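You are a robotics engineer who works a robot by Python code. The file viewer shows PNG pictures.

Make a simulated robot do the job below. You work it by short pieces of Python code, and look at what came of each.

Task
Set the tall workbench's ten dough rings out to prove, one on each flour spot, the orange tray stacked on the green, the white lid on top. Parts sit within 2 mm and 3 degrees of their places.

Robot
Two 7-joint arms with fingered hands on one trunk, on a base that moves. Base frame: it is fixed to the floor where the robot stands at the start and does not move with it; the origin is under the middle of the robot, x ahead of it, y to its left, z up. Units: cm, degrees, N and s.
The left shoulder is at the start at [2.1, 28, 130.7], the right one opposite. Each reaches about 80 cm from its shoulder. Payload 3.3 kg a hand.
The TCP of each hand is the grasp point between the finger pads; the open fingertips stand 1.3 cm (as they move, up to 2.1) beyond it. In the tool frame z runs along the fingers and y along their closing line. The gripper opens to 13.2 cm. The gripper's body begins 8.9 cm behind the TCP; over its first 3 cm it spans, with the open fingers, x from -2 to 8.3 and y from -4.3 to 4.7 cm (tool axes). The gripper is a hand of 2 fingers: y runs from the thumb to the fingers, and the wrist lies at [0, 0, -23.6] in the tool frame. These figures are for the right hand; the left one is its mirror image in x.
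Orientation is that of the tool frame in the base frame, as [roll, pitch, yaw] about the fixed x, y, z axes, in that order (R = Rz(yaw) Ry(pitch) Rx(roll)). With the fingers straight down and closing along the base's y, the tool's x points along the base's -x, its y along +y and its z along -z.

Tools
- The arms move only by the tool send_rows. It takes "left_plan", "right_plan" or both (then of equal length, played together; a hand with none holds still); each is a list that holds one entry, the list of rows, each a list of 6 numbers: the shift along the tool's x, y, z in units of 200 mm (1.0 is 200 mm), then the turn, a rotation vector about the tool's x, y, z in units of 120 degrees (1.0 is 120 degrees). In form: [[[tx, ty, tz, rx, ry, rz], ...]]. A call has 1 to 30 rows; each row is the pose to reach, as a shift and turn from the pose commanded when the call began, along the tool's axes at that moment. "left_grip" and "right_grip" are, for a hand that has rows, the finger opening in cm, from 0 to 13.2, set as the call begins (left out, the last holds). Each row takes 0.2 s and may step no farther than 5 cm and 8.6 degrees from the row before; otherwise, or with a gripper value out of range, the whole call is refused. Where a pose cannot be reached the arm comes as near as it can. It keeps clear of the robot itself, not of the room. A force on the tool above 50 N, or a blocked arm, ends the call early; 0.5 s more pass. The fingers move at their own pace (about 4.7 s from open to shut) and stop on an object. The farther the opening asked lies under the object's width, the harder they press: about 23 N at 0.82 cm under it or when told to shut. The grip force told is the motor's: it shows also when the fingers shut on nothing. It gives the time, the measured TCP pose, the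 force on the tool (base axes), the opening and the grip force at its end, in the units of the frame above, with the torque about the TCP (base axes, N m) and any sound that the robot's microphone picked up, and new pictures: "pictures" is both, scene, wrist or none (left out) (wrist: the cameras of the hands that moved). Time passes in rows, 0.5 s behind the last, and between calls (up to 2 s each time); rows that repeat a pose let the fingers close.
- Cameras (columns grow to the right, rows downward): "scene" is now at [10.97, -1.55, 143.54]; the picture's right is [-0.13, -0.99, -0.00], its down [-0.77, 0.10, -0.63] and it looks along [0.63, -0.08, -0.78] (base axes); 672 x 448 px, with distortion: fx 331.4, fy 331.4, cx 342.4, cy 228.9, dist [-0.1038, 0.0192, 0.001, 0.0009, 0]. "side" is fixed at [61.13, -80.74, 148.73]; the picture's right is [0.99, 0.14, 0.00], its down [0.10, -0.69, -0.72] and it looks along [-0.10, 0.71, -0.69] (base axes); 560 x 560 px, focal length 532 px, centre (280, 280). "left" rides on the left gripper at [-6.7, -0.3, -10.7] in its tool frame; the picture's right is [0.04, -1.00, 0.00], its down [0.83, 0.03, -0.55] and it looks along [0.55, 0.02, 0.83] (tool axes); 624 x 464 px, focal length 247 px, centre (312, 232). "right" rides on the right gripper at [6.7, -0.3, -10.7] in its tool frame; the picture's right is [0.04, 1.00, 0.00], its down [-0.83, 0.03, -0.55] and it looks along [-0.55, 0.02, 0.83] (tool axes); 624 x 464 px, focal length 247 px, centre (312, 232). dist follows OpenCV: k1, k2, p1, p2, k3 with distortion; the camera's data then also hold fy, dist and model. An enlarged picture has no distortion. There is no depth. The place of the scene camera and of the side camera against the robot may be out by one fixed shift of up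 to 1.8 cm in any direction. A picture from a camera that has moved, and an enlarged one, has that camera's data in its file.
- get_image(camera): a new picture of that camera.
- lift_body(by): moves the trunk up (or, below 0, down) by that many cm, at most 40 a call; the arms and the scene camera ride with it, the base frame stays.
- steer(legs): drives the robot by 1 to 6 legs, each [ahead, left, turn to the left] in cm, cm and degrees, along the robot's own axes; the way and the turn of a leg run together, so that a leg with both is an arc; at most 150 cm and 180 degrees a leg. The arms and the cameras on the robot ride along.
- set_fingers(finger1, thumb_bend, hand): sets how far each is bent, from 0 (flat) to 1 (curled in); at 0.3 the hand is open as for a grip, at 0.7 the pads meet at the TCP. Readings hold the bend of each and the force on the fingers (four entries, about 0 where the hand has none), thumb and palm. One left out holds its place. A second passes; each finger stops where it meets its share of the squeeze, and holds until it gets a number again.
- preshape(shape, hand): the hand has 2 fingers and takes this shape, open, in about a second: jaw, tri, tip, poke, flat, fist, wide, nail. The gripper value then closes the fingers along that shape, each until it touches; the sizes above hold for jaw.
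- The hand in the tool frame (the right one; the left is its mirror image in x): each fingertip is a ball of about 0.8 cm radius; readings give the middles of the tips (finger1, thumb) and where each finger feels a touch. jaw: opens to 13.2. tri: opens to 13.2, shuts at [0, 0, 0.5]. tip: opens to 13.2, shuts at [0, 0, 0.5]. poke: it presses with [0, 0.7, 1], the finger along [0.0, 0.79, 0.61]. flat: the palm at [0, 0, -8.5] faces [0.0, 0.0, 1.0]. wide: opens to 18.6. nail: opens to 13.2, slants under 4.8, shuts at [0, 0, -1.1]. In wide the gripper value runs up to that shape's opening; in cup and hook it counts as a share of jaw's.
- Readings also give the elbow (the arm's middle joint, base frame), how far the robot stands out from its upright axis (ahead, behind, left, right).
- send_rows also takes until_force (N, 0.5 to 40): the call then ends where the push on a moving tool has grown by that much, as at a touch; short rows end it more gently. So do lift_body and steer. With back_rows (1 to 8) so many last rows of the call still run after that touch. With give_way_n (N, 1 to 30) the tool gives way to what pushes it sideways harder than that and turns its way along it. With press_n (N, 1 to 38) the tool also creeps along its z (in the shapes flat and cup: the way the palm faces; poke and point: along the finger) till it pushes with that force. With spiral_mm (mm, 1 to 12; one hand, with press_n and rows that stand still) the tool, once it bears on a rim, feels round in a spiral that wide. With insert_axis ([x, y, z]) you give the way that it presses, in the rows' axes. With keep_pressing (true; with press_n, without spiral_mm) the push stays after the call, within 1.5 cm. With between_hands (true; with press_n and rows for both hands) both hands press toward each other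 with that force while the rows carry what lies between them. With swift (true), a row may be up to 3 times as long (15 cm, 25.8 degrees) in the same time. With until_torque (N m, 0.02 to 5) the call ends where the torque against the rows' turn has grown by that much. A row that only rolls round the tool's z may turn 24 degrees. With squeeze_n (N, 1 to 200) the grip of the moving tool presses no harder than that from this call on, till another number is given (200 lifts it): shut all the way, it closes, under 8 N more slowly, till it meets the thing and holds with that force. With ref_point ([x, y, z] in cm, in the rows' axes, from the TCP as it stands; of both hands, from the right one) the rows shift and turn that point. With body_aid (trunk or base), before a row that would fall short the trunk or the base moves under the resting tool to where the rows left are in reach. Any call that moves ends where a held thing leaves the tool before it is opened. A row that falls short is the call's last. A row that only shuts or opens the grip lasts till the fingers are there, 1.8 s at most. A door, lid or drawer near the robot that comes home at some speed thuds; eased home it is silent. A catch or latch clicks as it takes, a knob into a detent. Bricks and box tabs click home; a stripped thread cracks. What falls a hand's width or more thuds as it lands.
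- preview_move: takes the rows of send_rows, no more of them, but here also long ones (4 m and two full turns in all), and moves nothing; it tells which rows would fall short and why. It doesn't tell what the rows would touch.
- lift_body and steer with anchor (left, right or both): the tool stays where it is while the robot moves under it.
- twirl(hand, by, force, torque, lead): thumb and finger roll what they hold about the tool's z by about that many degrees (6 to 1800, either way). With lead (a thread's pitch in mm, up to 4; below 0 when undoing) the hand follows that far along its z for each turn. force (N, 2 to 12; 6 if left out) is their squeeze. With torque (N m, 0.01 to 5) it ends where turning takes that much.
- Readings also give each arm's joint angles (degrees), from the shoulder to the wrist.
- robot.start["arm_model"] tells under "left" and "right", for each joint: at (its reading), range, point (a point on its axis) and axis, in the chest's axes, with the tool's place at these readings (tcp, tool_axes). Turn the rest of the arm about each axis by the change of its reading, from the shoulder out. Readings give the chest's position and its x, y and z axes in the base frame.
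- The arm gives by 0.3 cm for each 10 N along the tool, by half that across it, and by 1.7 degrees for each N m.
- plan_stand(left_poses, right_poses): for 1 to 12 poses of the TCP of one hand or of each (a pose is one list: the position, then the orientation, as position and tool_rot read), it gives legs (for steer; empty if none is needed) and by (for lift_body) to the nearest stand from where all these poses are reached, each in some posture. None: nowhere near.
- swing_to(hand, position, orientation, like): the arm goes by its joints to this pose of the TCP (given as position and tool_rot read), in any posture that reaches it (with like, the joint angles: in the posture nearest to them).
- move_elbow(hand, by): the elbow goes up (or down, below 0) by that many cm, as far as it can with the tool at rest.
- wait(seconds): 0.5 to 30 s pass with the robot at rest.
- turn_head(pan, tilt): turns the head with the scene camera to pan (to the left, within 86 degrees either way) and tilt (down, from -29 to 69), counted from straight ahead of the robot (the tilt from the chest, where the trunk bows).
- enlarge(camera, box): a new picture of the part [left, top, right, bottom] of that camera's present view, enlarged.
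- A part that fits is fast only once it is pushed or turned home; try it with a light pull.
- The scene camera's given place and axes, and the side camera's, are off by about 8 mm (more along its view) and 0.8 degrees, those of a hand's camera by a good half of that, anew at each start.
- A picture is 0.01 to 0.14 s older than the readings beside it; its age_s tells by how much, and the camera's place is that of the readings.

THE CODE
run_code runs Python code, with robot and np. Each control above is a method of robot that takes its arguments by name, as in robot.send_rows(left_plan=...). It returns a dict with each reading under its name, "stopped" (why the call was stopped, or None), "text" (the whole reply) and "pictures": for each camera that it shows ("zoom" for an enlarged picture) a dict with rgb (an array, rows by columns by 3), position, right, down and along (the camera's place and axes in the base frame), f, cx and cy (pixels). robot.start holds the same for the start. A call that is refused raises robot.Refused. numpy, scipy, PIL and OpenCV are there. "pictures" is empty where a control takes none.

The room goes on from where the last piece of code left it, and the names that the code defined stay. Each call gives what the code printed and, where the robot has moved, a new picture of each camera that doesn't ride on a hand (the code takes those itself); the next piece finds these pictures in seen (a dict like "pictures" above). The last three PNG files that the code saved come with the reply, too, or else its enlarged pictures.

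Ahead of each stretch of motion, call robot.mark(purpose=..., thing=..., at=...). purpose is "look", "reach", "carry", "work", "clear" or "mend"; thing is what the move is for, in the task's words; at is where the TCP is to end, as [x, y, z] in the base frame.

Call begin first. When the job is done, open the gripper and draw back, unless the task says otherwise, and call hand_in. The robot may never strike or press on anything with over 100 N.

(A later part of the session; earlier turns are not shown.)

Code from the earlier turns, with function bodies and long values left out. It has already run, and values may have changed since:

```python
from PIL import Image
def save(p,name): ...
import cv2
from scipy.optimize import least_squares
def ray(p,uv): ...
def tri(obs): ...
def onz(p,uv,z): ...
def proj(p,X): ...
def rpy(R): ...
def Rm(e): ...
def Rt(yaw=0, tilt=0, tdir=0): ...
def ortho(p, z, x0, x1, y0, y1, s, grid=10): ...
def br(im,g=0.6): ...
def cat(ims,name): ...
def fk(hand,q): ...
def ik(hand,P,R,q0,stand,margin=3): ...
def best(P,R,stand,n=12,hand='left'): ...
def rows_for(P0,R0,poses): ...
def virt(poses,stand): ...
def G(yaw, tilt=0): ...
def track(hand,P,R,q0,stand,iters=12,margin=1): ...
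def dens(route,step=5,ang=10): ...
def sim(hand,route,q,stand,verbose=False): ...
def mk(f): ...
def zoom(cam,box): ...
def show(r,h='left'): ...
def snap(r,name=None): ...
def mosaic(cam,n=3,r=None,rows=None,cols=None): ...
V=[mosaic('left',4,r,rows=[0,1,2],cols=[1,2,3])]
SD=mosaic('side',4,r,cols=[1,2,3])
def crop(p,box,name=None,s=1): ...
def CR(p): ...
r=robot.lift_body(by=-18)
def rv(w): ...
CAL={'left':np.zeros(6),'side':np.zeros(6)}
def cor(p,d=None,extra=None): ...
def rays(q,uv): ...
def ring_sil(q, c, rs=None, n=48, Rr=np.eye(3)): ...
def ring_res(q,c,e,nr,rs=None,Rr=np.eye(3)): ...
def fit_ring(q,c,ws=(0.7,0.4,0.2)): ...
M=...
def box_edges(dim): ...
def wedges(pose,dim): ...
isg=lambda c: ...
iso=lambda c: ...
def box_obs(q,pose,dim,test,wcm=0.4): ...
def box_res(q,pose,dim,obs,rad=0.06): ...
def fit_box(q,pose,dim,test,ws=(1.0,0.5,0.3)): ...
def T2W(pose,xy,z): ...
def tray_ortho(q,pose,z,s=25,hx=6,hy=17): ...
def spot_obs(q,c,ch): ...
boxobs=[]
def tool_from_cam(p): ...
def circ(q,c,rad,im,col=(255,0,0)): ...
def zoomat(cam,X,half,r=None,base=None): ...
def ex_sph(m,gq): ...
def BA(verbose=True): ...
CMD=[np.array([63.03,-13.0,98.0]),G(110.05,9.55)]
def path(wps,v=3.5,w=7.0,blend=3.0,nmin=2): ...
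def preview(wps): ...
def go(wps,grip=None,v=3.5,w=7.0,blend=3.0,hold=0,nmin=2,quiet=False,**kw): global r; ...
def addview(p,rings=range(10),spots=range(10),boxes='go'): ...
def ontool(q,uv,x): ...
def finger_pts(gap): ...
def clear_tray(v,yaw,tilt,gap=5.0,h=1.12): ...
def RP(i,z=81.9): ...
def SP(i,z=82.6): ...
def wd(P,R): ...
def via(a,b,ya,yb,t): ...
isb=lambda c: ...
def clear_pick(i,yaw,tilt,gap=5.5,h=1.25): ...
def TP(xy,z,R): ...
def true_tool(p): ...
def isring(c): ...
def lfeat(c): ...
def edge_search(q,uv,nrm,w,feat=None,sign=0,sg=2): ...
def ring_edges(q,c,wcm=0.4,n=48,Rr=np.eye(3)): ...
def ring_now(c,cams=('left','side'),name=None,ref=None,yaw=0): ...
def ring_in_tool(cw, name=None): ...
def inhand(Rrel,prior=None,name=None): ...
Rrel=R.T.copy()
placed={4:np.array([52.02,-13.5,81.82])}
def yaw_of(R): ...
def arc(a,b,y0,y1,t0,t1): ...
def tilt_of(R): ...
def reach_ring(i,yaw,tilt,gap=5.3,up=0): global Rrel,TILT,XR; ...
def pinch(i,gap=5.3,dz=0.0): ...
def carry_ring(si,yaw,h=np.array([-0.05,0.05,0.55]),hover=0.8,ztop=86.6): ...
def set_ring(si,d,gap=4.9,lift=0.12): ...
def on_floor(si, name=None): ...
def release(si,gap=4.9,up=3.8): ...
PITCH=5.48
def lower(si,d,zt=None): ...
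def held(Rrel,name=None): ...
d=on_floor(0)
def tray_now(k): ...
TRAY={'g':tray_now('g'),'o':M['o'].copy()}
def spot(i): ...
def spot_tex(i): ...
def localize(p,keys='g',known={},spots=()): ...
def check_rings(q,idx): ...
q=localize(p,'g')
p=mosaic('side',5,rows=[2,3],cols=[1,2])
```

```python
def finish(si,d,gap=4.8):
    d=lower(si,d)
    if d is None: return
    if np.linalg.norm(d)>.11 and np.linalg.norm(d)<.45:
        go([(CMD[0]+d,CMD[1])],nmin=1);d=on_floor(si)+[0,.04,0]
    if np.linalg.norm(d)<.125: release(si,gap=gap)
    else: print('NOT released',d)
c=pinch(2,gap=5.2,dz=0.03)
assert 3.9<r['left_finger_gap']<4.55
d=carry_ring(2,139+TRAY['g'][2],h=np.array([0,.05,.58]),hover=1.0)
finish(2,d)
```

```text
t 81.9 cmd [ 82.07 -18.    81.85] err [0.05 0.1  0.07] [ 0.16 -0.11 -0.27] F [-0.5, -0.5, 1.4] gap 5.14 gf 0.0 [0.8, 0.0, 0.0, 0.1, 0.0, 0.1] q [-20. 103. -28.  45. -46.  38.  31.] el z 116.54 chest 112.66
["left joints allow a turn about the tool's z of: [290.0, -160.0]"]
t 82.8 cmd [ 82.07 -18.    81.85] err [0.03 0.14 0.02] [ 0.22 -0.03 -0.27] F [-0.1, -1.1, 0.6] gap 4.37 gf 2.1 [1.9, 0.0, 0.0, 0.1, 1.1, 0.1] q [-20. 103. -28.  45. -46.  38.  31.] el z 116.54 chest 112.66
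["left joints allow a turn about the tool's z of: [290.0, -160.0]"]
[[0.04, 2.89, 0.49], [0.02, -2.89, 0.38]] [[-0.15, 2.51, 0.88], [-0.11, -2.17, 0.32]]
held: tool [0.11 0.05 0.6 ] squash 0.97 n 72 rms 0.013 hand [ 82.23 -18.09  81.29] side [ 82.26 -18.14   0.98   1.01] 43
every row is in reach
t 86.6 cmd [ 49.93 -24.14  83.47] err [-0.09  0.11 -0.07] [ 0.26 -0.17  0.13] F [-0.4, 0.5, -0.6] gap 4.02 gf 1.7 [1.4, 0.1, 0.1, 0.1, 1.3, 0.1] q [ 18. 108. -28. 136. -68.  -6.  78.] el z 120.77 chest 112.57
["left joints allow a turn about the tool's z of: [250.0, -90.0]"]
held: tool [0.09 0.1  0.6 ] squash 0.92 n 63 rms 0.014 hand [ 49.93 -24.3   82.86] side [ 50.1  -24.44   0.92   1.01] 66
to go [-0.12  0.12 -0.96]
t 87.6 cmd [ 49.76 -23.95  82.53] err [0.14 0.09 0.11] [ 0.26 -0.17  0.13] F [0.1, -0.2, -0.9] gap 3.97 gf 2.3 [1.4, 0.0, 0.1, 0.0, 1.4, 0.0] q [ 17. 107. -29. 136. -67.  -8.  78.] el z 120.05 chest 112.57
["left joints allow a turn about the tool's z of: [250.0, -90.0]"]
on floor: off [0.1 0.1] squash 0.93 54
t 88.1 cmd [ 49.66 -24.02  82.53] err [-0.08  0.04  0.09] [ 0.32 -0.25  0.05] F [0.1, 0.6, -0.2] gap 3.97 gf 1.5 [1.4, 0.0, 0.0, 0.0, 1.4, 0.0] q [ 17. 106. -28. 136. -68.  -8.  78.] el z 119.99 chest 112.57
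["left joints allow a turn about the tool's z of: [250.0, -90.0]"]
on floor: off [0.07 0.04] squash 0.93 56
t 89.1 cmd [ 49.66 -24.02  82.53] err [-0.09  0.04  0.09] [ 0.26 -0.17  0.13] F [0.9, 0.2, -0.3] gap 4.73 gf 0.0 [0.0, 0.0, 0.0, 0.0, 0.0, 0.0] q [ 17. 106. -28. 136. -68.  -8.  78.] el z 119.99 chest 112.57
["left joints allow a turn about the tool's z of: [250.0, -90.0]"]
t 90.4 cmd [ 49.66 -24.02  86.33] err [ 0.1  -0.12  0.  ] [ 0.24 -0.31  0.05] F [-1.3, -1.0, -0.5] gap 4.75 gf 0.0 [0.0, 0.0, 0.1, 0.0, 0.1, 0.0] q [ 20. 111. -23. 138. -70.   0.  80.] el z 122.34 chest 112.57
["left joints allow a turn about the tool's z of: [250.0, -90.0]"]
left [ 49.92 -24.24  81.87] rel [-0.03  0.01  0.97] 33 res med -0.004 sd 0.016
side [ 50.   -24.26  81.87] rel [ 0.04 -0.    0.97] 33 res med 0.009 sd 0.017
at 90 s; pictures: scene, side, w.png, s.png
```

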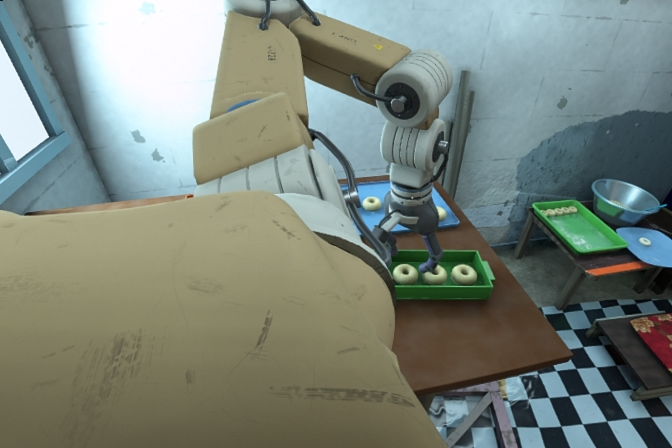

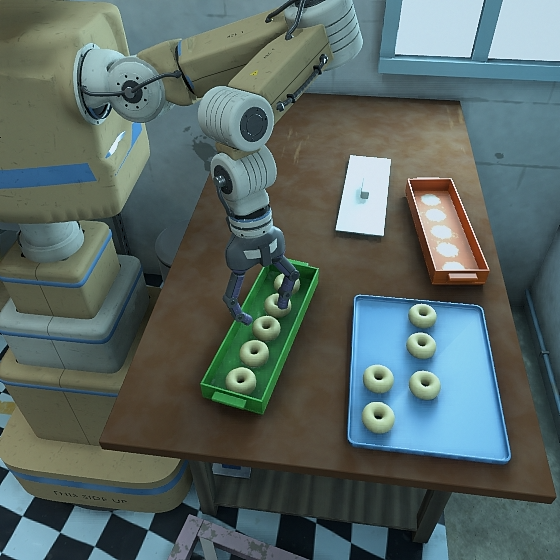

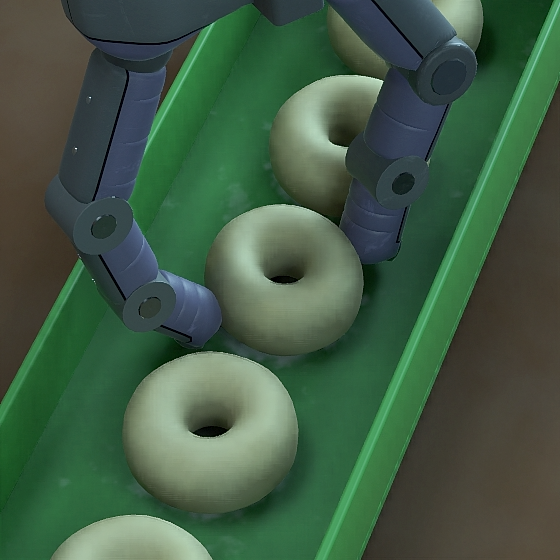

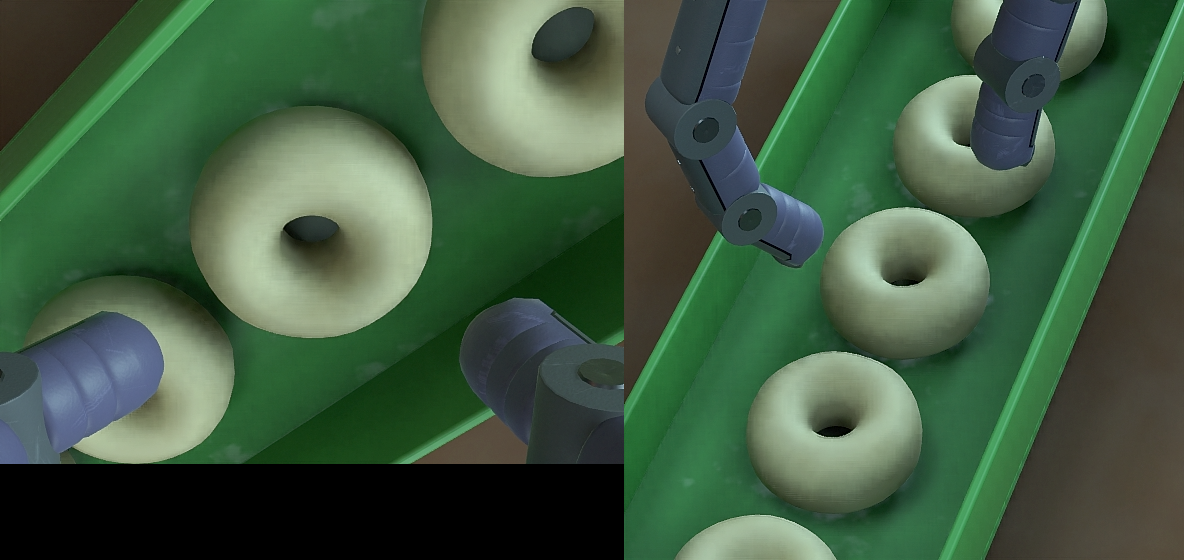

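```python
def lower(si,d,zt=None):
    assert np.linalg.norm(d[:2])<0.5 and -2.3<d[2]<-0.3
    e=np.array(r['left_position'])-CMD[0];d=d+0.3*e*[1,1,0];Rp=CMD[1]
    d[2]=(82.52 if zt is None else zt)-CMD[0][2]
    go([(CMD[0]+d*[1,1,.3],Rp),(CMD[0]+d,Rp)],v=0.6,blend=.1)
    d=on_floor(si,'w.png')
    return None if d is None else d+[0,.04,0]
reach_ring(6,150,15)
p=mosaic('side',5,rows=[2,3],cols=[1,2]);print(fit_box(cor(p),TRAY['g'],M['dim'],isg,(.3,.2))[0]-TRAY['g']);check_rings(cor(p),range(5))
c=pinch(6,dz=0.02)
assert 3.9<r['left_finger_gap']<4.55
d=carry_ring(9,230+TRAY['o'][2],h=np.array([0.08,.07,.6]),hover=1.5)
```

```text
every row is in reach 1.5
t 93.4 cmd [ 75.03 -31.68  83.98] err [-0.17  0.   -0.07] [-0.18 -0.12 -0.23] F [0.6, 0.8, 0.1] gap 5.3 gf 0.2 [0.0, 0.1, 0.0, 0.0, 0.1, 0.1] q [-34. 110.   4.  64. -54.  17.  52.] el z 118.84 chest 112.55
["left joints allow a turn about the tool's z of: [300.0, -130.0]"]
ring by hand camera [ 75.07 -31.64  81.29] vs map [-0.07  0.1   0.04] n 72 rms 0.010
[ 0.01  0.   -0.03]
  ring 0 [ 0.02 -0.12] 28 med -0.002 sd 0.011
  ring 1 [0.04 0.03] 42 med 0.010 sd 0.017
  ring 2 [ 0.04 -0.  ] 38 med 0.008 sd 0.010
  ring 3 [ 0.16 -0.  ] 36 med 0.007 sd 0.015
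  ring 4 [ 0.02 -0.03] 33 med 0.007 sd 0.023
t 94.5 cmd [ 74.92 -31.55  81.79] err [ 0.1  -0.18  0.1 ] [-0.18 -0.12 -0.23] F [0.6, 0.2, 2.8] gap 5.3 gf 0.0 [2.7, 0.0, 0.1, 0.1, 0.4, 0.0] q [-38. 109.   5.  64. -51.  16.  53.] el z 117.87 chest 112.56
["left joints allow a turn about the tool's z of: [290.0, -130.0]"]
t 95.3 cmd [ 74.92 -31.55  81.79] err [ 0.08 -0.22  0.13] [-0.32 -0.16 -0.35] F [-0.3, -1.0, 4.0] gap 4.29 gf 1.8 [4.8, 0.1, 0.0, 0.1, 0.8, 0.0] q [-38. 109.   5.  64. -51.  16.  53.] el z 118.04 chest 112.49
["left joints allow a turn about the tool's z of: [290.0, -130.0]"]
[[0.05, 3.03, 0.54], [0.05, -2.82, 0.51]] [[-0.39, 2.9, 1.28], [0.0, -2.19, 0.52]]
held: tool [-0.03  0.11  0.57] squash 0.99 n 71 rms 0.011 hand [ 75.01 -31.81  81.29] side [ 75.06 -31.91   1.     1.  ] 47
every row is in reach
t 99.3 cmd [79.05 16.86 83.96] err [-0.09 -0.08 -0.01] [ 0.08 -0.05 -0.23] F [0.2, -0.7, -0.1] gap 3.78 gf 0.4 [0.9, 0.0, 0.0, 0.0, 0.9, 0.0] q [  59.  122. -112.   56.  -54.   27.   91.] el z 119.22 chest 112.75
["left joints allow a turn about the tool's z of: [340.0, -110.0]"]
held: tool [-0.07  0.12  0.56] squash 0.91 n 39 rms 0.012 hand [79.15 16.82 83.39] side [79.14 16.83  0.95  0.99] 37
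to go [ 0.09  0.19 -1.49]
at 99 s; pictures: scene, side, w.png
```

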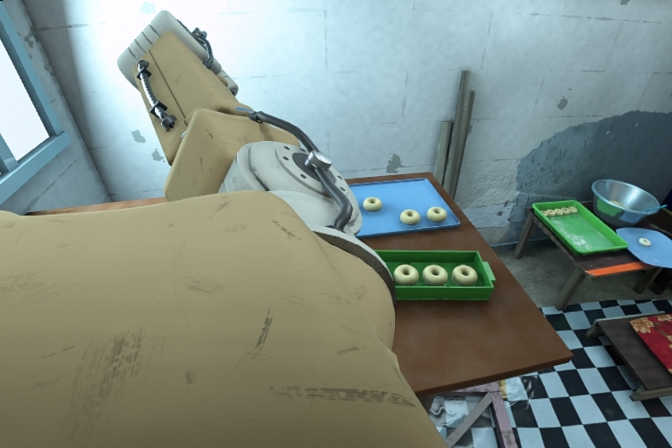

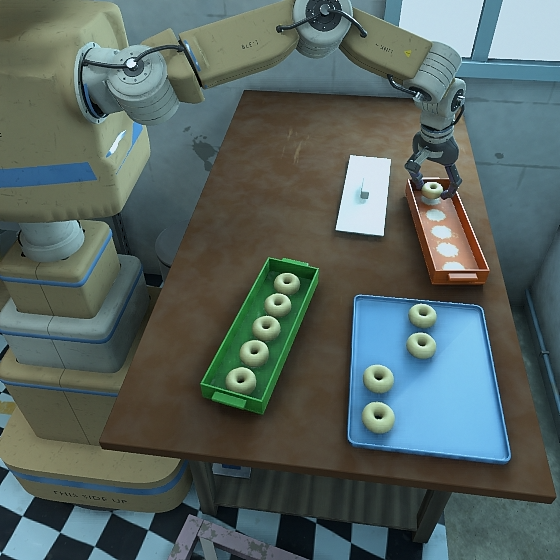

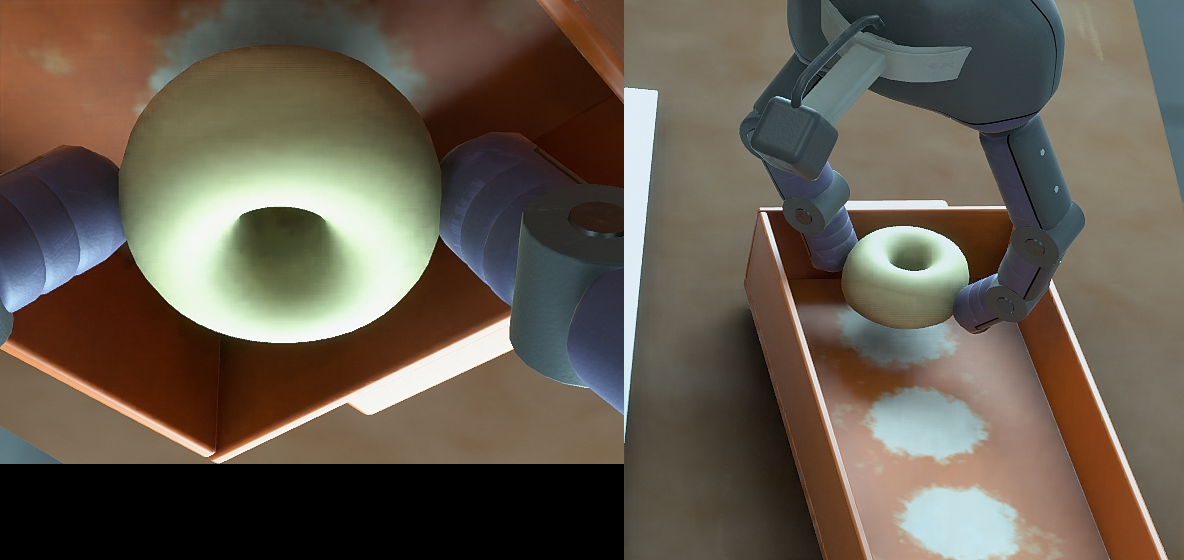

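```python
V.append(mosaic('left',2,r));q=localize(V[-1],'o',{},[8]);print(true_tool(V[-1])[0]-CMD[0])
def overlay(q,k,name=None,pose=None,dim=None):
    im=br(q['rgb'],.8).copy()
    for A,B,_,_ in wedges(TRAY[k] if pose is None else pose,M['dim'] if dim is None else dim):
        X=A+np.outer(np.linspace(0,1,max(3,int(np.linalg.norm(B-A)*3))),B-A);X=X[(X-q['position'])@q['along']>2]
        for u in (proj(q,X) if len(X) else []): cv2.circle(im,tuple(int(round(a)) for a in u),1,(0,0,255),-1)
    if name: Image.fromarray(im).save(name)
    return im
overlay(q,'o','s.png')
d=lower(9,d);c=held(Rrel);print(c-spot(9))
```

```text
loc [ 0.15 -0.2  -0.28 -0.68 -0.15  0.29] {'o': [(0, 11), (1, 7), (6, 3), (10, 4)]} 0 1 mad 0.014
[-0.18 -0.19  0.22]
t 100.4 cmd [79.12 17.03 82.52] err [-0.05 -0.19  0.03] [ 0.    0.   -0.13] F [-0.5, -0.4, 1.2] gap 3.76 gf 0.8 [2.7, 0.0, 0.1, 0.0, 1.2, 0.0] q [  62.  121. -116.   54.  -52.   27.   91.] el z 118.07 chest 112.75
["left joints allow a turn about the tool's z of: [340.0, -120.0]"]
on floor: off [ 0.01 -0.18] squash 0.97 16
held: tool [-0.11  0.09  0.55] squash 0.91 n 55 rms 0.023 hand [79.19 16.92 81.97] side [79.23 16.96  0.86  1.07] 31
[-0.01 -0.08  1.07]
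at 100 s; pictures: scene, side, s.png, w.png
```

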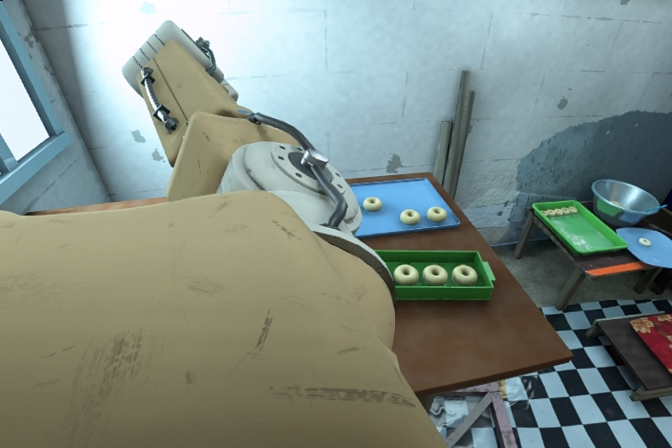

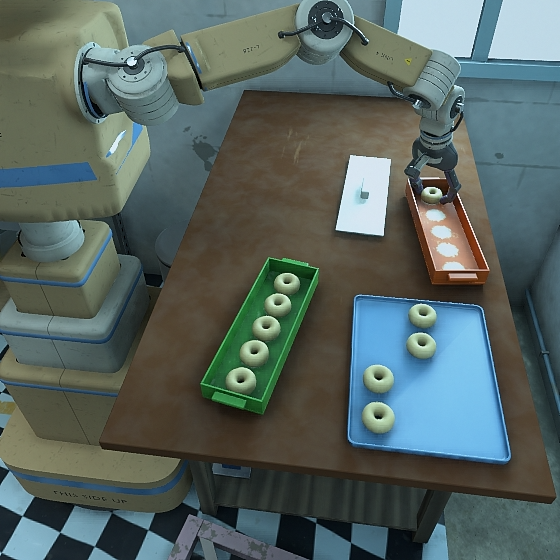

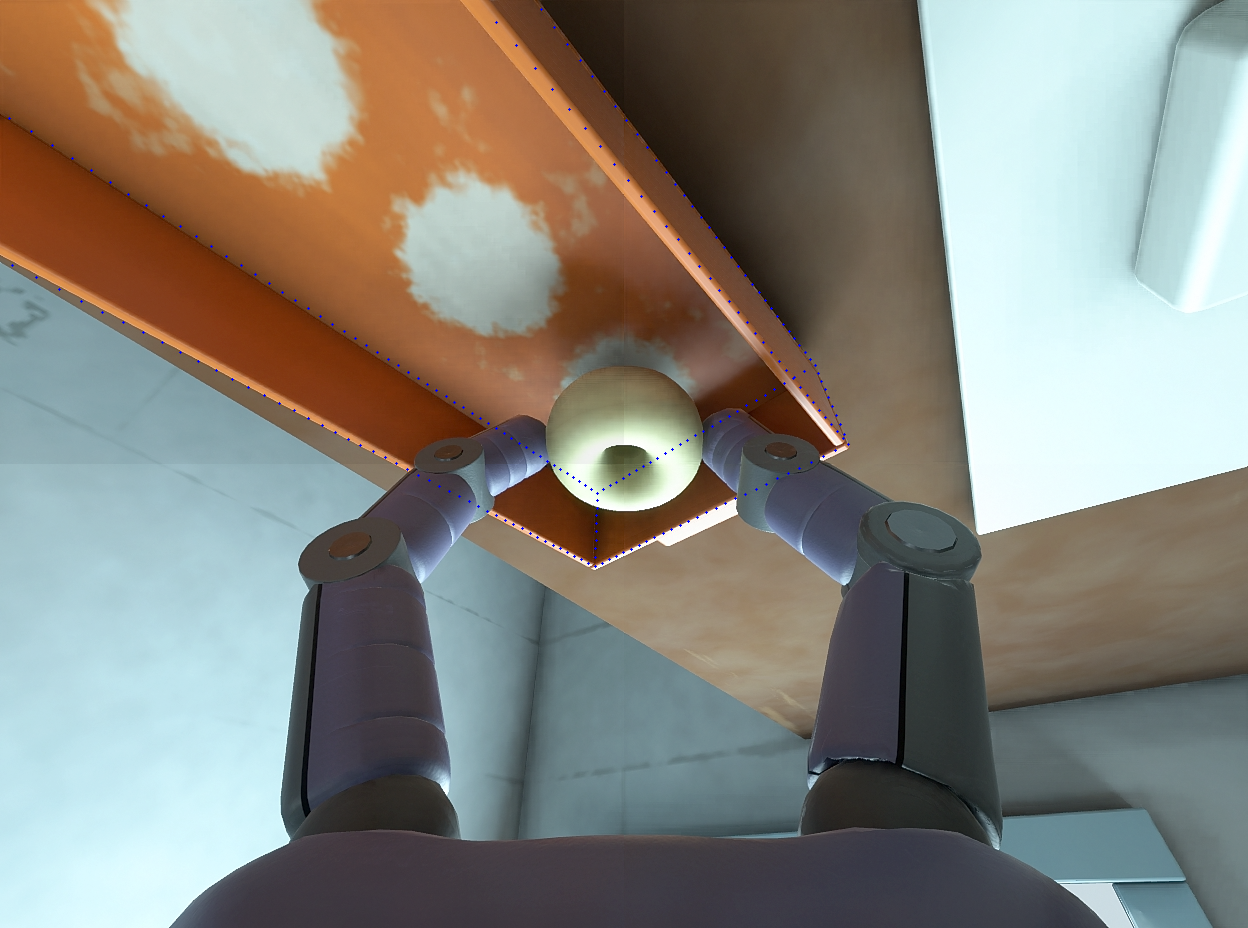

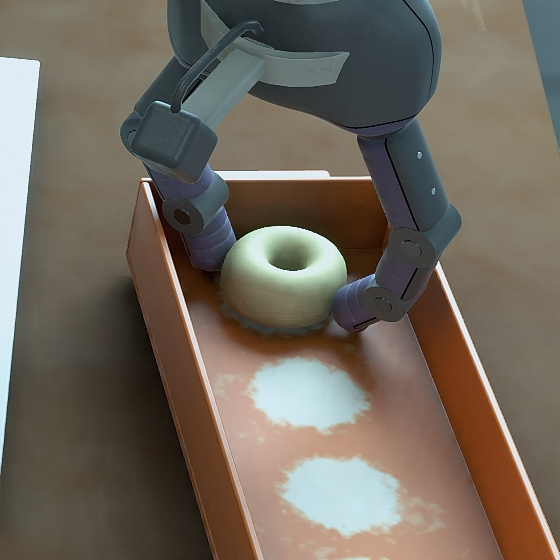

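```python
def isring(c):
    R_,G_,B_=c[...,0],c[...,1],c[...,2]
    return (B_>G_*0.4)&(R_<1.36*G_)&(G_<R_*1.35)&(G_>15)&((G_>1.07*B_)|((G_>190)&(G_>=B_-1)&(R_>.86*G_)&(R_<G_+4)))
def iso(c):
    R_,G_,B_=c[...,0],c[...,1],c[...,2]
    return ((R_>1.42*G_)&(R_>1.8*B_))|((R_>195)&(R_>=G_-2)&(R_>=B_))
def draw_ring(q,c,e,Rr=np.eye(3),half=110,s=2):
    u=proj(q,c)[0].astype(int);im=np.pad(br(q['rgb'],.8),((half,half),(half,half),(0,0)))[u[1]:u[1]+2*half,u[0]:u[0]+2*half];im=cv2.resize(im,None,fx=s,fy=s,interpolation=cv2.INTER_CUBIC)
    for P,col in ((proj(q,ring_sil(q,c,Rr=Rr,n=90)[0]),(0,0,255)),(e,(255,0,0))):
        for a in P: cv2.circle(im,tuple(int(round(t)) for t in (a-u+half+.5)*s-.5),1,col,-1)
    return im
def fit_sq(q,c,s0=.93):
    Y=CMD[1][:,1];x=np.r_[c[:2],s0];c=np.array(c,float)
    RR=lambda s:np.eye(3)+(s-1)*np.outer(Y,Y)+np.diag([0,0,KB*(1-s)])
    C_=lambda x:np.r_[x[:2],c[2]+KZ*(1-x[2])]
    for w in (.5,.25,.15):
        e,n=ring_edges(q,C_(x),w,72,RR(x[2]))
        if len(e)<15: return None
        s=least_squares(lambda y:np.r_[ring_res(q,C_(y),e,n,None,RR(y[2])),(y[2]-s0)*1.],x,loss='cauchy',f_scale=w/5);x=s.x
    return C_(x),x[2],e,RR(x[2]),(np.abs(s.fun)<.04).sum(),np.median(np.abs(s.fun))
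c=spot(9)+[0,0,.97];zs=zoomat('side',c,47)
p=mosaic('left',2,r);q=localize(p,'o',{},[8]);print(true_tool(p)[0]-CMD[0])
for KB,KZ in ((0,0),(1,1),(.5,.5)):
    for qq in (cor(zs),q):
        f=fit_sq(qq,c);print(KB,KZ,f[0]-c,f[1],f[4],f[5])
ims=[]
for qq in (cor(zs),q): f=fit_sq(qq,c);ims.append(draw_ring(qq,f[0],f[2],f[3]))
cat(ims,'w.png');overlay(q,'o','s.png');overlay(cor(zs),'o','s2.png');tray_now('o')
```

```text
loc [ 0.05 -0.15 -0.07  0.03  0.23 -0.03] {'o': [(0, 10), (1, 5), (6, 3), (10, 2)]} 0 1 mad 0.006
[-0.04 -0.12  0.13]
0 0 [0.08 0.23 0.  ] 0.9329353494009387 45 0.009801865567754309
0 0 [0.1  0.11 0.  ] 0.9477166754810872 46 0.023016161412101832
1 1 [0.04 0.03 0.07] 0.9314920226099892 39 0.012335516693370963
1 1 [ 0.01 -0.01  0.07] 0.932798187753391 56 0.014454544821763005
0.5 0.5 [0.06 0.13 0.03] 0.9330663727608138 41 0.012652833721157664
0.5 0.5 [0.06 0.04 0.03] 0.9392581500132081 55 0.01724361617617065
tray o [-0.01 -0.01 -0.04]
at 100 s; pictures: w.png, s.png, s2.png
```

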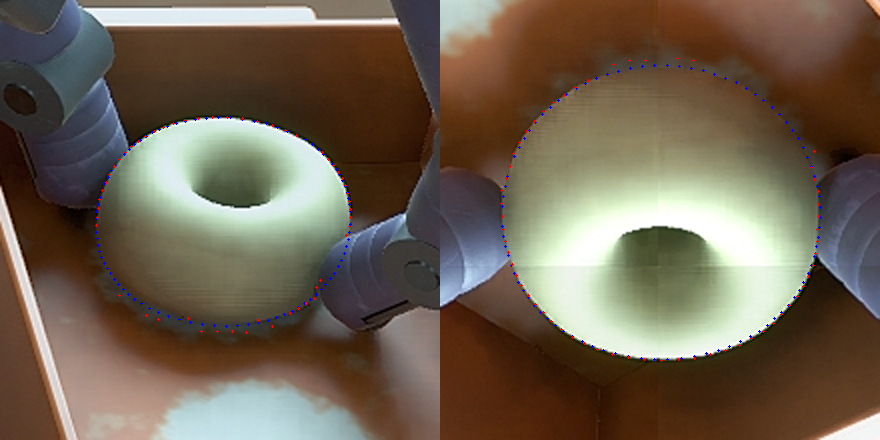

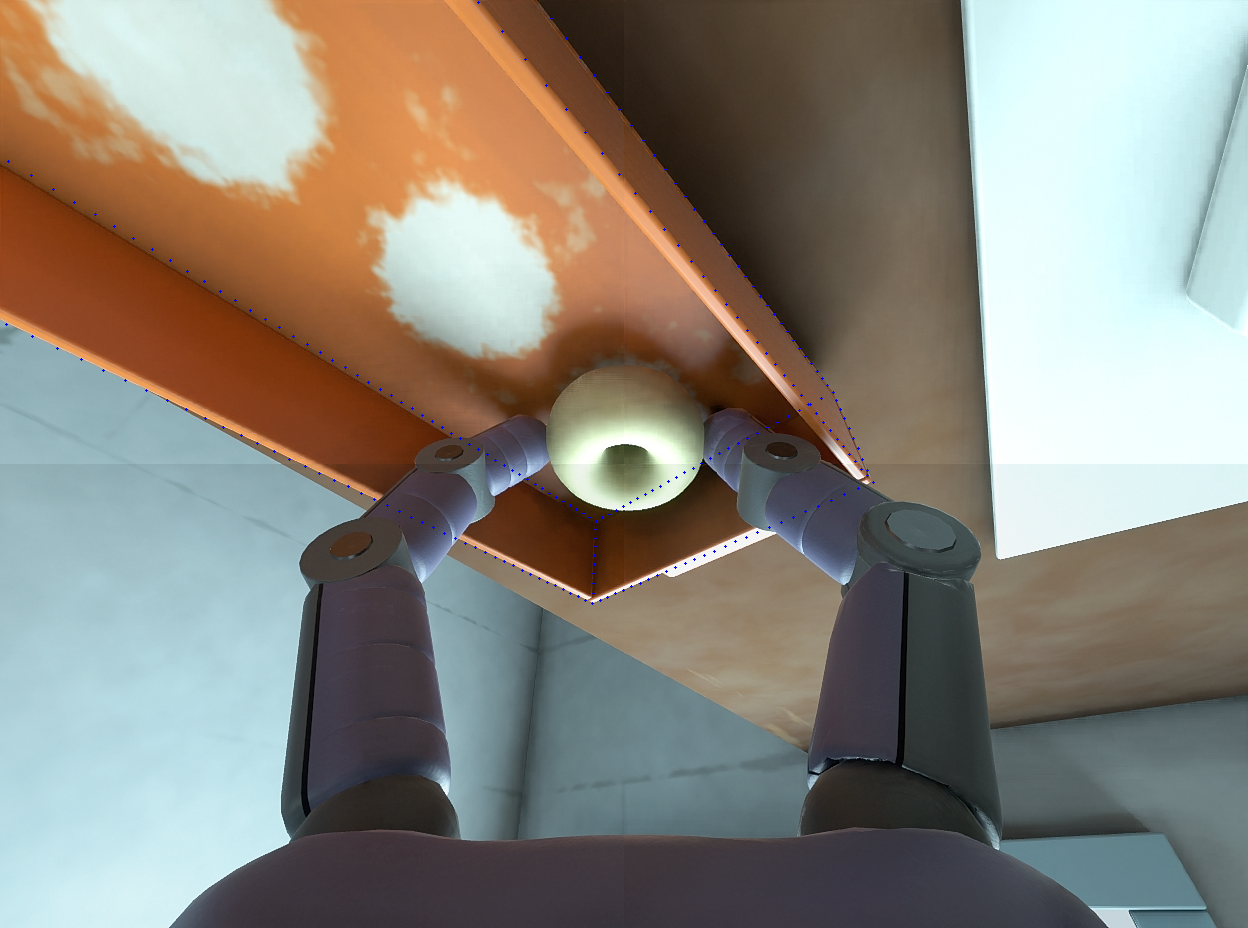

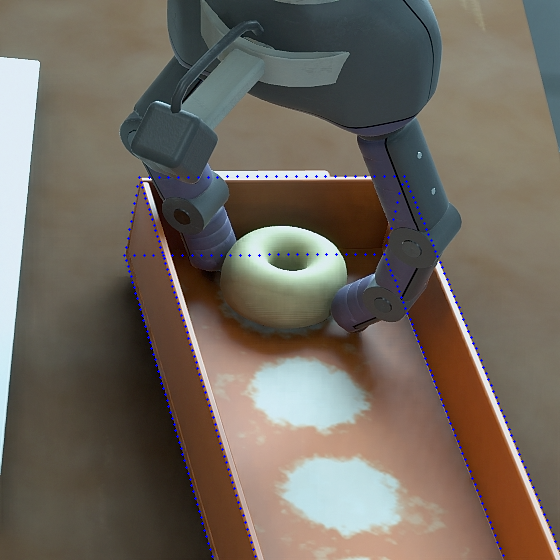

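```python
KB=KZ=0.75
release(9,gap=4.75)
tray_now('o')
V.append(mosaic('left',3,r));q=localize(V[-1],'o',{},[8,7]);check_rings(q,[9]);print(true_tool(V[-1])[0]-CMD[0])
for i in (7,8):
    o=spot_obs(q,spot_tex(i),2)
    if o: print(i,o[1]-spot_tex(i),o[1]-spot(i),o[2])
overlay(q,'o');crop({'rgb':overlay(q,'o')},[0,0,1872,930],'w.png',.8);
```

```text
t 101.3 cmd [79.12 17.03 82.52] err [-0.06 -0.16  0.04] [ 0.08 -0.05 -0.13] F [0.9, 0.2, 0.2] gap 4.75 gf 0.1 [0.6, 0.0, 0.0, 0.1, 0.1, 0.1] q [  62.  121. -116.   54.  -52.   26.   91.] el z 118.07 chest 112.75
["left joints allow a turn about the tool's z of: [340.0, -120.0]"]
t 102.4 cmd [79.12 17.03 86.32] err [0.04 0.12 0.06] [ 0.    0.   -0.23] F [0.1, -0.9, 0.5] gap 4.67 gf 0.0 [0.0, 0.0, 0.0, 0.0, 0.0, 0.1] q [  55.  123. -108.   55.  -55.   30.   90.] el z 120.53 chest 112.75
["left joints allow a turn about the tool's z of: [340.0, -110.0]"]
left [79.49 17.18 81.87] rel [0.27 0.12 0.97] 40 res med 0.011 sd 0.024
side [79.25 17.19 81.87] rel [0.04 0.17 0.97] 39 res med 0.010 sd 0.053
tray o [-0.01 -0.01 -0.04]
loc [ 0.2  -0.14 -0.14 -0.09 -0.05 -0.01] {'o': [(0, 13), (1, 10), (10, 4)]} 0 1 mad 0.004
  ring 9 [0.01 0.13] 38 med 0.014 sd 0.029
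[-0.08  0.   -0.03]
8 [ 0. -0.  0.] [-0.04  0.06  0.  ] 12.1312
at 102 s; pictures: scene, side, s.png, w.png
```

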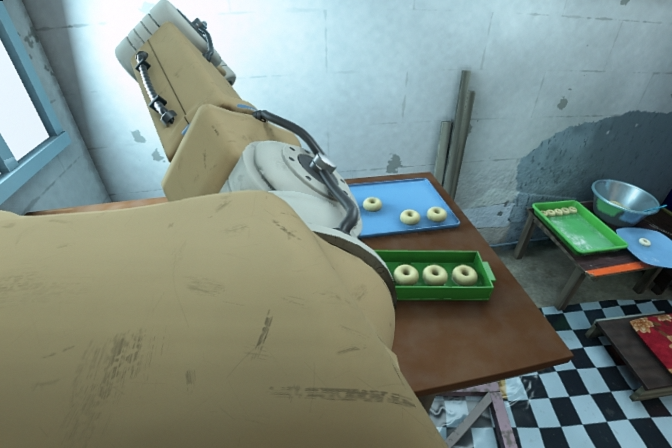

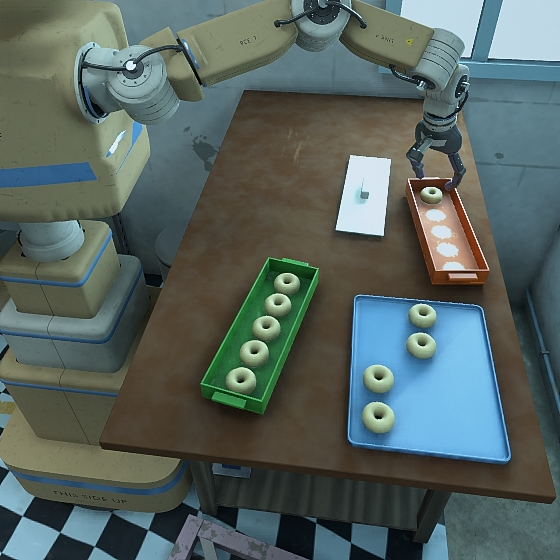

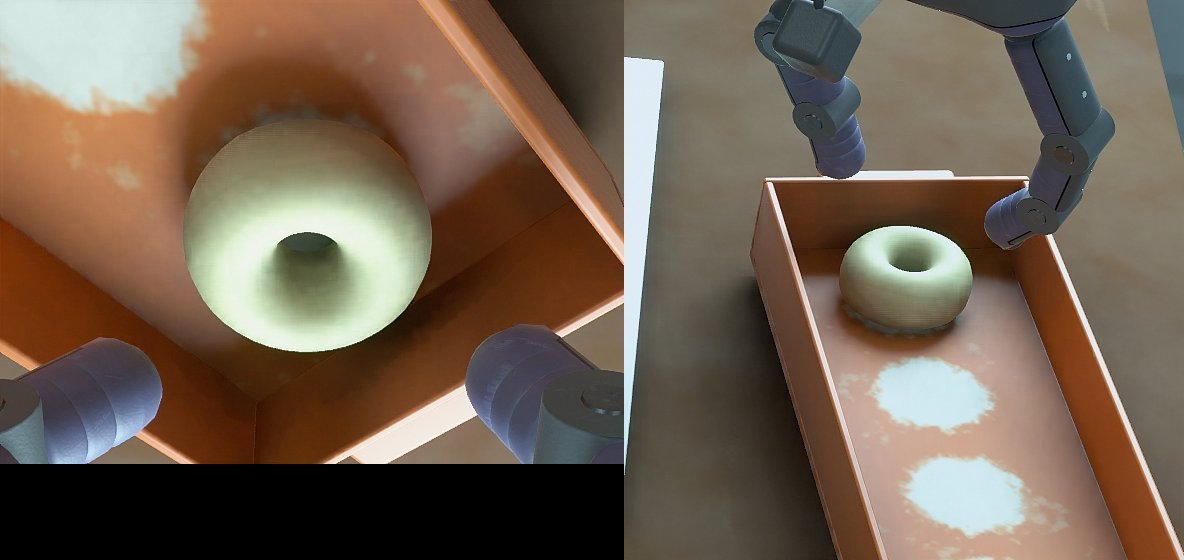

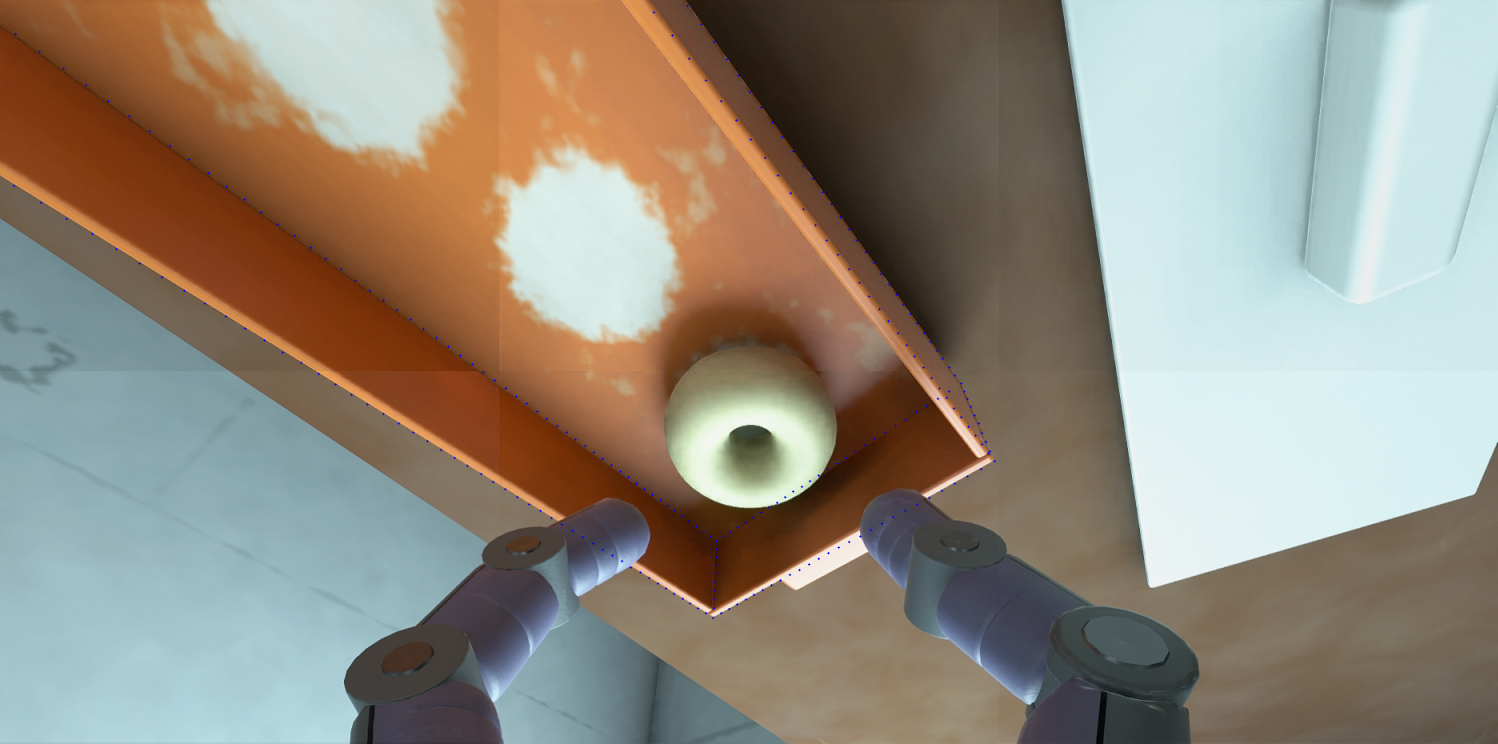

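```python
def reBA():
    g0=M['g'].copy();o0=M['o'].copy();BA();TRAY['g']+=M['g']-g0;TRAY['o']+=M['o']-o0
for p in V[-2:]:
    localize(p,'o',{},[8]);addview(p,rings=[],spots=[8],boxes='o')
boxobs[:]=[b for b in boxobs if not(b[0] is SD and b[1]=='o')]+[(SD,'o',box_obs(cor(SD),M['o'],M['dim'],iso,.3))]
reBA()
def on_floor(si,name=None):
    k='g' if si<5 else 'o';c=spot(si)+[0,0,.97];zs=zoomat('side',c,47);p=mosaic('left',2,r);q=localize(p,k,{},[i for i in range(5,10) if i not in placed and i!=si])
    out=[];ims=[]
    for nm,qq in (('side',cor(zs)),('hand',q)):
        f=fit_sq(qq,c)
        if f is None: continue
        print('on floor',nm,(f[0]-c)[:2],'squash %.2f'%f[1],f[4]);ims.append(draw_ring(qq,f[0],f[2],f[3]))
        if f[4]>=30: out.append((c-f[0])*[1,1,0])
    if name: cat(ims+[cv2.resize(overlay(q,k),None,fx=.6,fy=.6,interpolation=cv2.INTER_AREA)],name)
    return np.mean(out,0)-[0,.04,0] if out else None
reach_ring(3,138,8)
c=pinch(3,dz=0.03)
assert 3.9<r['left_finger_gap']<4.55
d=carry_ring(8,138+TRAY['o'][2],h=np.array([0.03,.08,.6]),hover=1.0)
d=lower(8,d)
```

```text
loc [ 0.15 -0.11 -0.13  0.02 -0.11 -0.09] {'o': [(0, 11), (1, 7), (6, 3), (10, 3)]} 0 1 mad 0.008
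rings [] 
spots [(8, [0.01, -0.01])] 
box [('o', [(0, 11), (1, 7), (6, 2), (10, 2)])]
loc [ 0.2  -0.14 -0.14 -0.09 -0.05 -0.01] {'o': [(0, 13), (1, 10), (10, 4)]} 0 1 mad 0.004
rings [] 
spots [(8, [0.0, -0.0])] 
box [('o', [(0, 13), (1, 10), (10, 4)])]
rms [0.016, 0.003, 0.007, 0.529]
g [ 49.92 -24.17 -11.44] +- [0.05 0.05 0.09]
o [80.79  6.18  7.48] +- [0.04 0.05 0.1 ]
dim [ 4.79 14.6  83.85 80.47] +- [0.01 0.02 0.05 0.06]
zf [80.89] +- [0.05]
zr [81.23] +- [0.05]
rings [[ 67.98  75.62  82.39  75.06  81.7   68.26  75.16  68.25  74.68  81.84]
 [-19.7  -17.64 -18.11 -24.15 -26.14 -31.49 -31.75 -38.2  -39.66 -38.22]] +- [0.05 0.06]
RS [1.55 0.78 1.04] +- [0.07 0.07 0.03]
spots [[ 47.78  48.84  49.93  50.99  52.09  82.25  81.48  80.82  80.04  79.39]
 [-34.89 -29.56 -24.18 -18.8  -13.36  -4.67   0.78   6.19  11.69  17.06]] +- [0.05 0.05]
left [-0.09 -0.05 -0.46  0.36 -0.17 -0.52] +- [0.04 0.04 0.05 0.05 0.07 0.08]
side [-0.77  0.41  0.67  0.12  0.13  0.71] +- [0.13 0.08 0.15 0.05 0.07 0.07]
dv [[-0.01  0.02  0.09 -0.01  0.07  0.02]
 [ 0.04 -0.06 -0.05  0.02 -0.04  0.07]
 [ 0.02  0.    0.03 -0.05  0.04 -0.03]
 [-0.05  0.09 -0.04 -0.01 -0.06  0.05]
 [ 0.06 -0.04  0.05  0.06  0.05 -0.1 ]
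 [-0.05 -0.03 -0.09  0.02 -0.04 -0.04]
 [-0.01 -0.02 -0.01  0.02 -0.01 -0.02]
 [ 0.05 -0.04 -0.01  0.    0.02  0.03]] +- [0.04 0.04 0.04 0.07 0.07 0.06]
every row is in reach 1.0
t 106.6 cmd [ 75.  -24.1  84. ] err [-0.06 -0.09 -0.05] [ 0.21 -0.06  0.03] F [-0.2, 0.6, 0.1] gap 5.06 gf 0.0 [0.0, 0.0, 0.0, 0.0, 0.0, 0.0] q [-10. 110. -27.  67. -51.  29.  36.] el z 120.61 chest 112.63
["left joints allow a turn about the tool's z of: [290.0, -160.0]"]
ring by hand camera [ 75.   -23.98  81.21] vs map [-0.06  0.17 -0.02] n 72 rms 0.014
t 107.9 cmd [ 74.91 -23.9   81.74] err [-0.02  0.07  0.15] [0.14 0.01 0.11] F [0.7, 0.1, 3.8] gap 5.1 gf 0.0 [2.2, 0.0, 0.0, 0.0, 1.6, 0.0] q [-11. 108. -27.  67. -49.  26.  36.] el z 119.44 chest 112.64
["left joints allow a turn about the tool's z of: [280.0, -150.0]"]
t 108.7 cmd [ 74.91 -23.9   81.74] err [-0.05  0.04  0.14] [-0.07  0.07 -0.01] F [-0.5, -0.2, 3.5] gap 4.3 gf 1.6 [4.5, 0.0, 0.0, 0.0, 1.0, 0.1] q [-11. 108. -27.  67. -49.  26.  36.] el z 119.44 chest 112.46
["left joints allow a turn about the tool's z of: [280.0, -150.0]"]
[[-0.01, 2.94, 0.47], [-0.04, -2.87, 0.53]] [[-0.37, 2.9, 1.18], [0.04, -2.02, 0.48]]
held: tool [0.04 0.05 0.59] squash 0.98 n 72 rms 0.014 hand [ 74.94 -24.    81.23] side [ 75.13 -24.05   0.91   1.  ] 47
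every row is in reach
t 112.5 cmd [80.03 11.74 83.48] err [0.18 0.06 0.07] [-0.02  0.14 -0.1 ] F [0.7, -0.2, 0.0] gap 4.01 gf 1.9 [1.1, 0.0, 0.0, 0.0, 1.1, 0.0] q [  58.  121. -122.   51.  -30.   49.   12.] el z 118.79 chest 112.58
["left joints allow a turn about the tool's z of: [220.0, -200.0]"]
held: tool [0.05 0.03 0.59] squash 0.93 n 61 rms 0.014 hand [80.21 11.67 82.94] side [80.29 11.55  0.91  1.01] 45
to go [-0.2   0.01 -1.05]
t 113.4 cmd [79.88 11.77 82.52] err [ 0.1  -0.16  0.  ] [-0.02  0.14 -0.1 ] F [0.3, 0.5, 0.3] gap 4.01 gf 2.0 [1.2, 0.0, 0.1, 0.0, 1.2, 0.0] q [  60.  121. -123.   52.  -30.   48.   12.] el z 118.49 chest 112.59
["left joints allow a turn about the tool's z of: [220.0, -200.0]"]
loc [-0.01  0.06 -0.08 -0.04 -0.07 -0.01] {'o': [(0, 17), (1, 6), (3, 5), (6, 12), (11, 4)]} 0 0 mad 0.004
on floor side [ 0.06 -0.03] squash 0.92 41
on floor hand [ 0.03 -0.02] squash 0.93 52
at 113 s; pictures: scene, side, w.png
```

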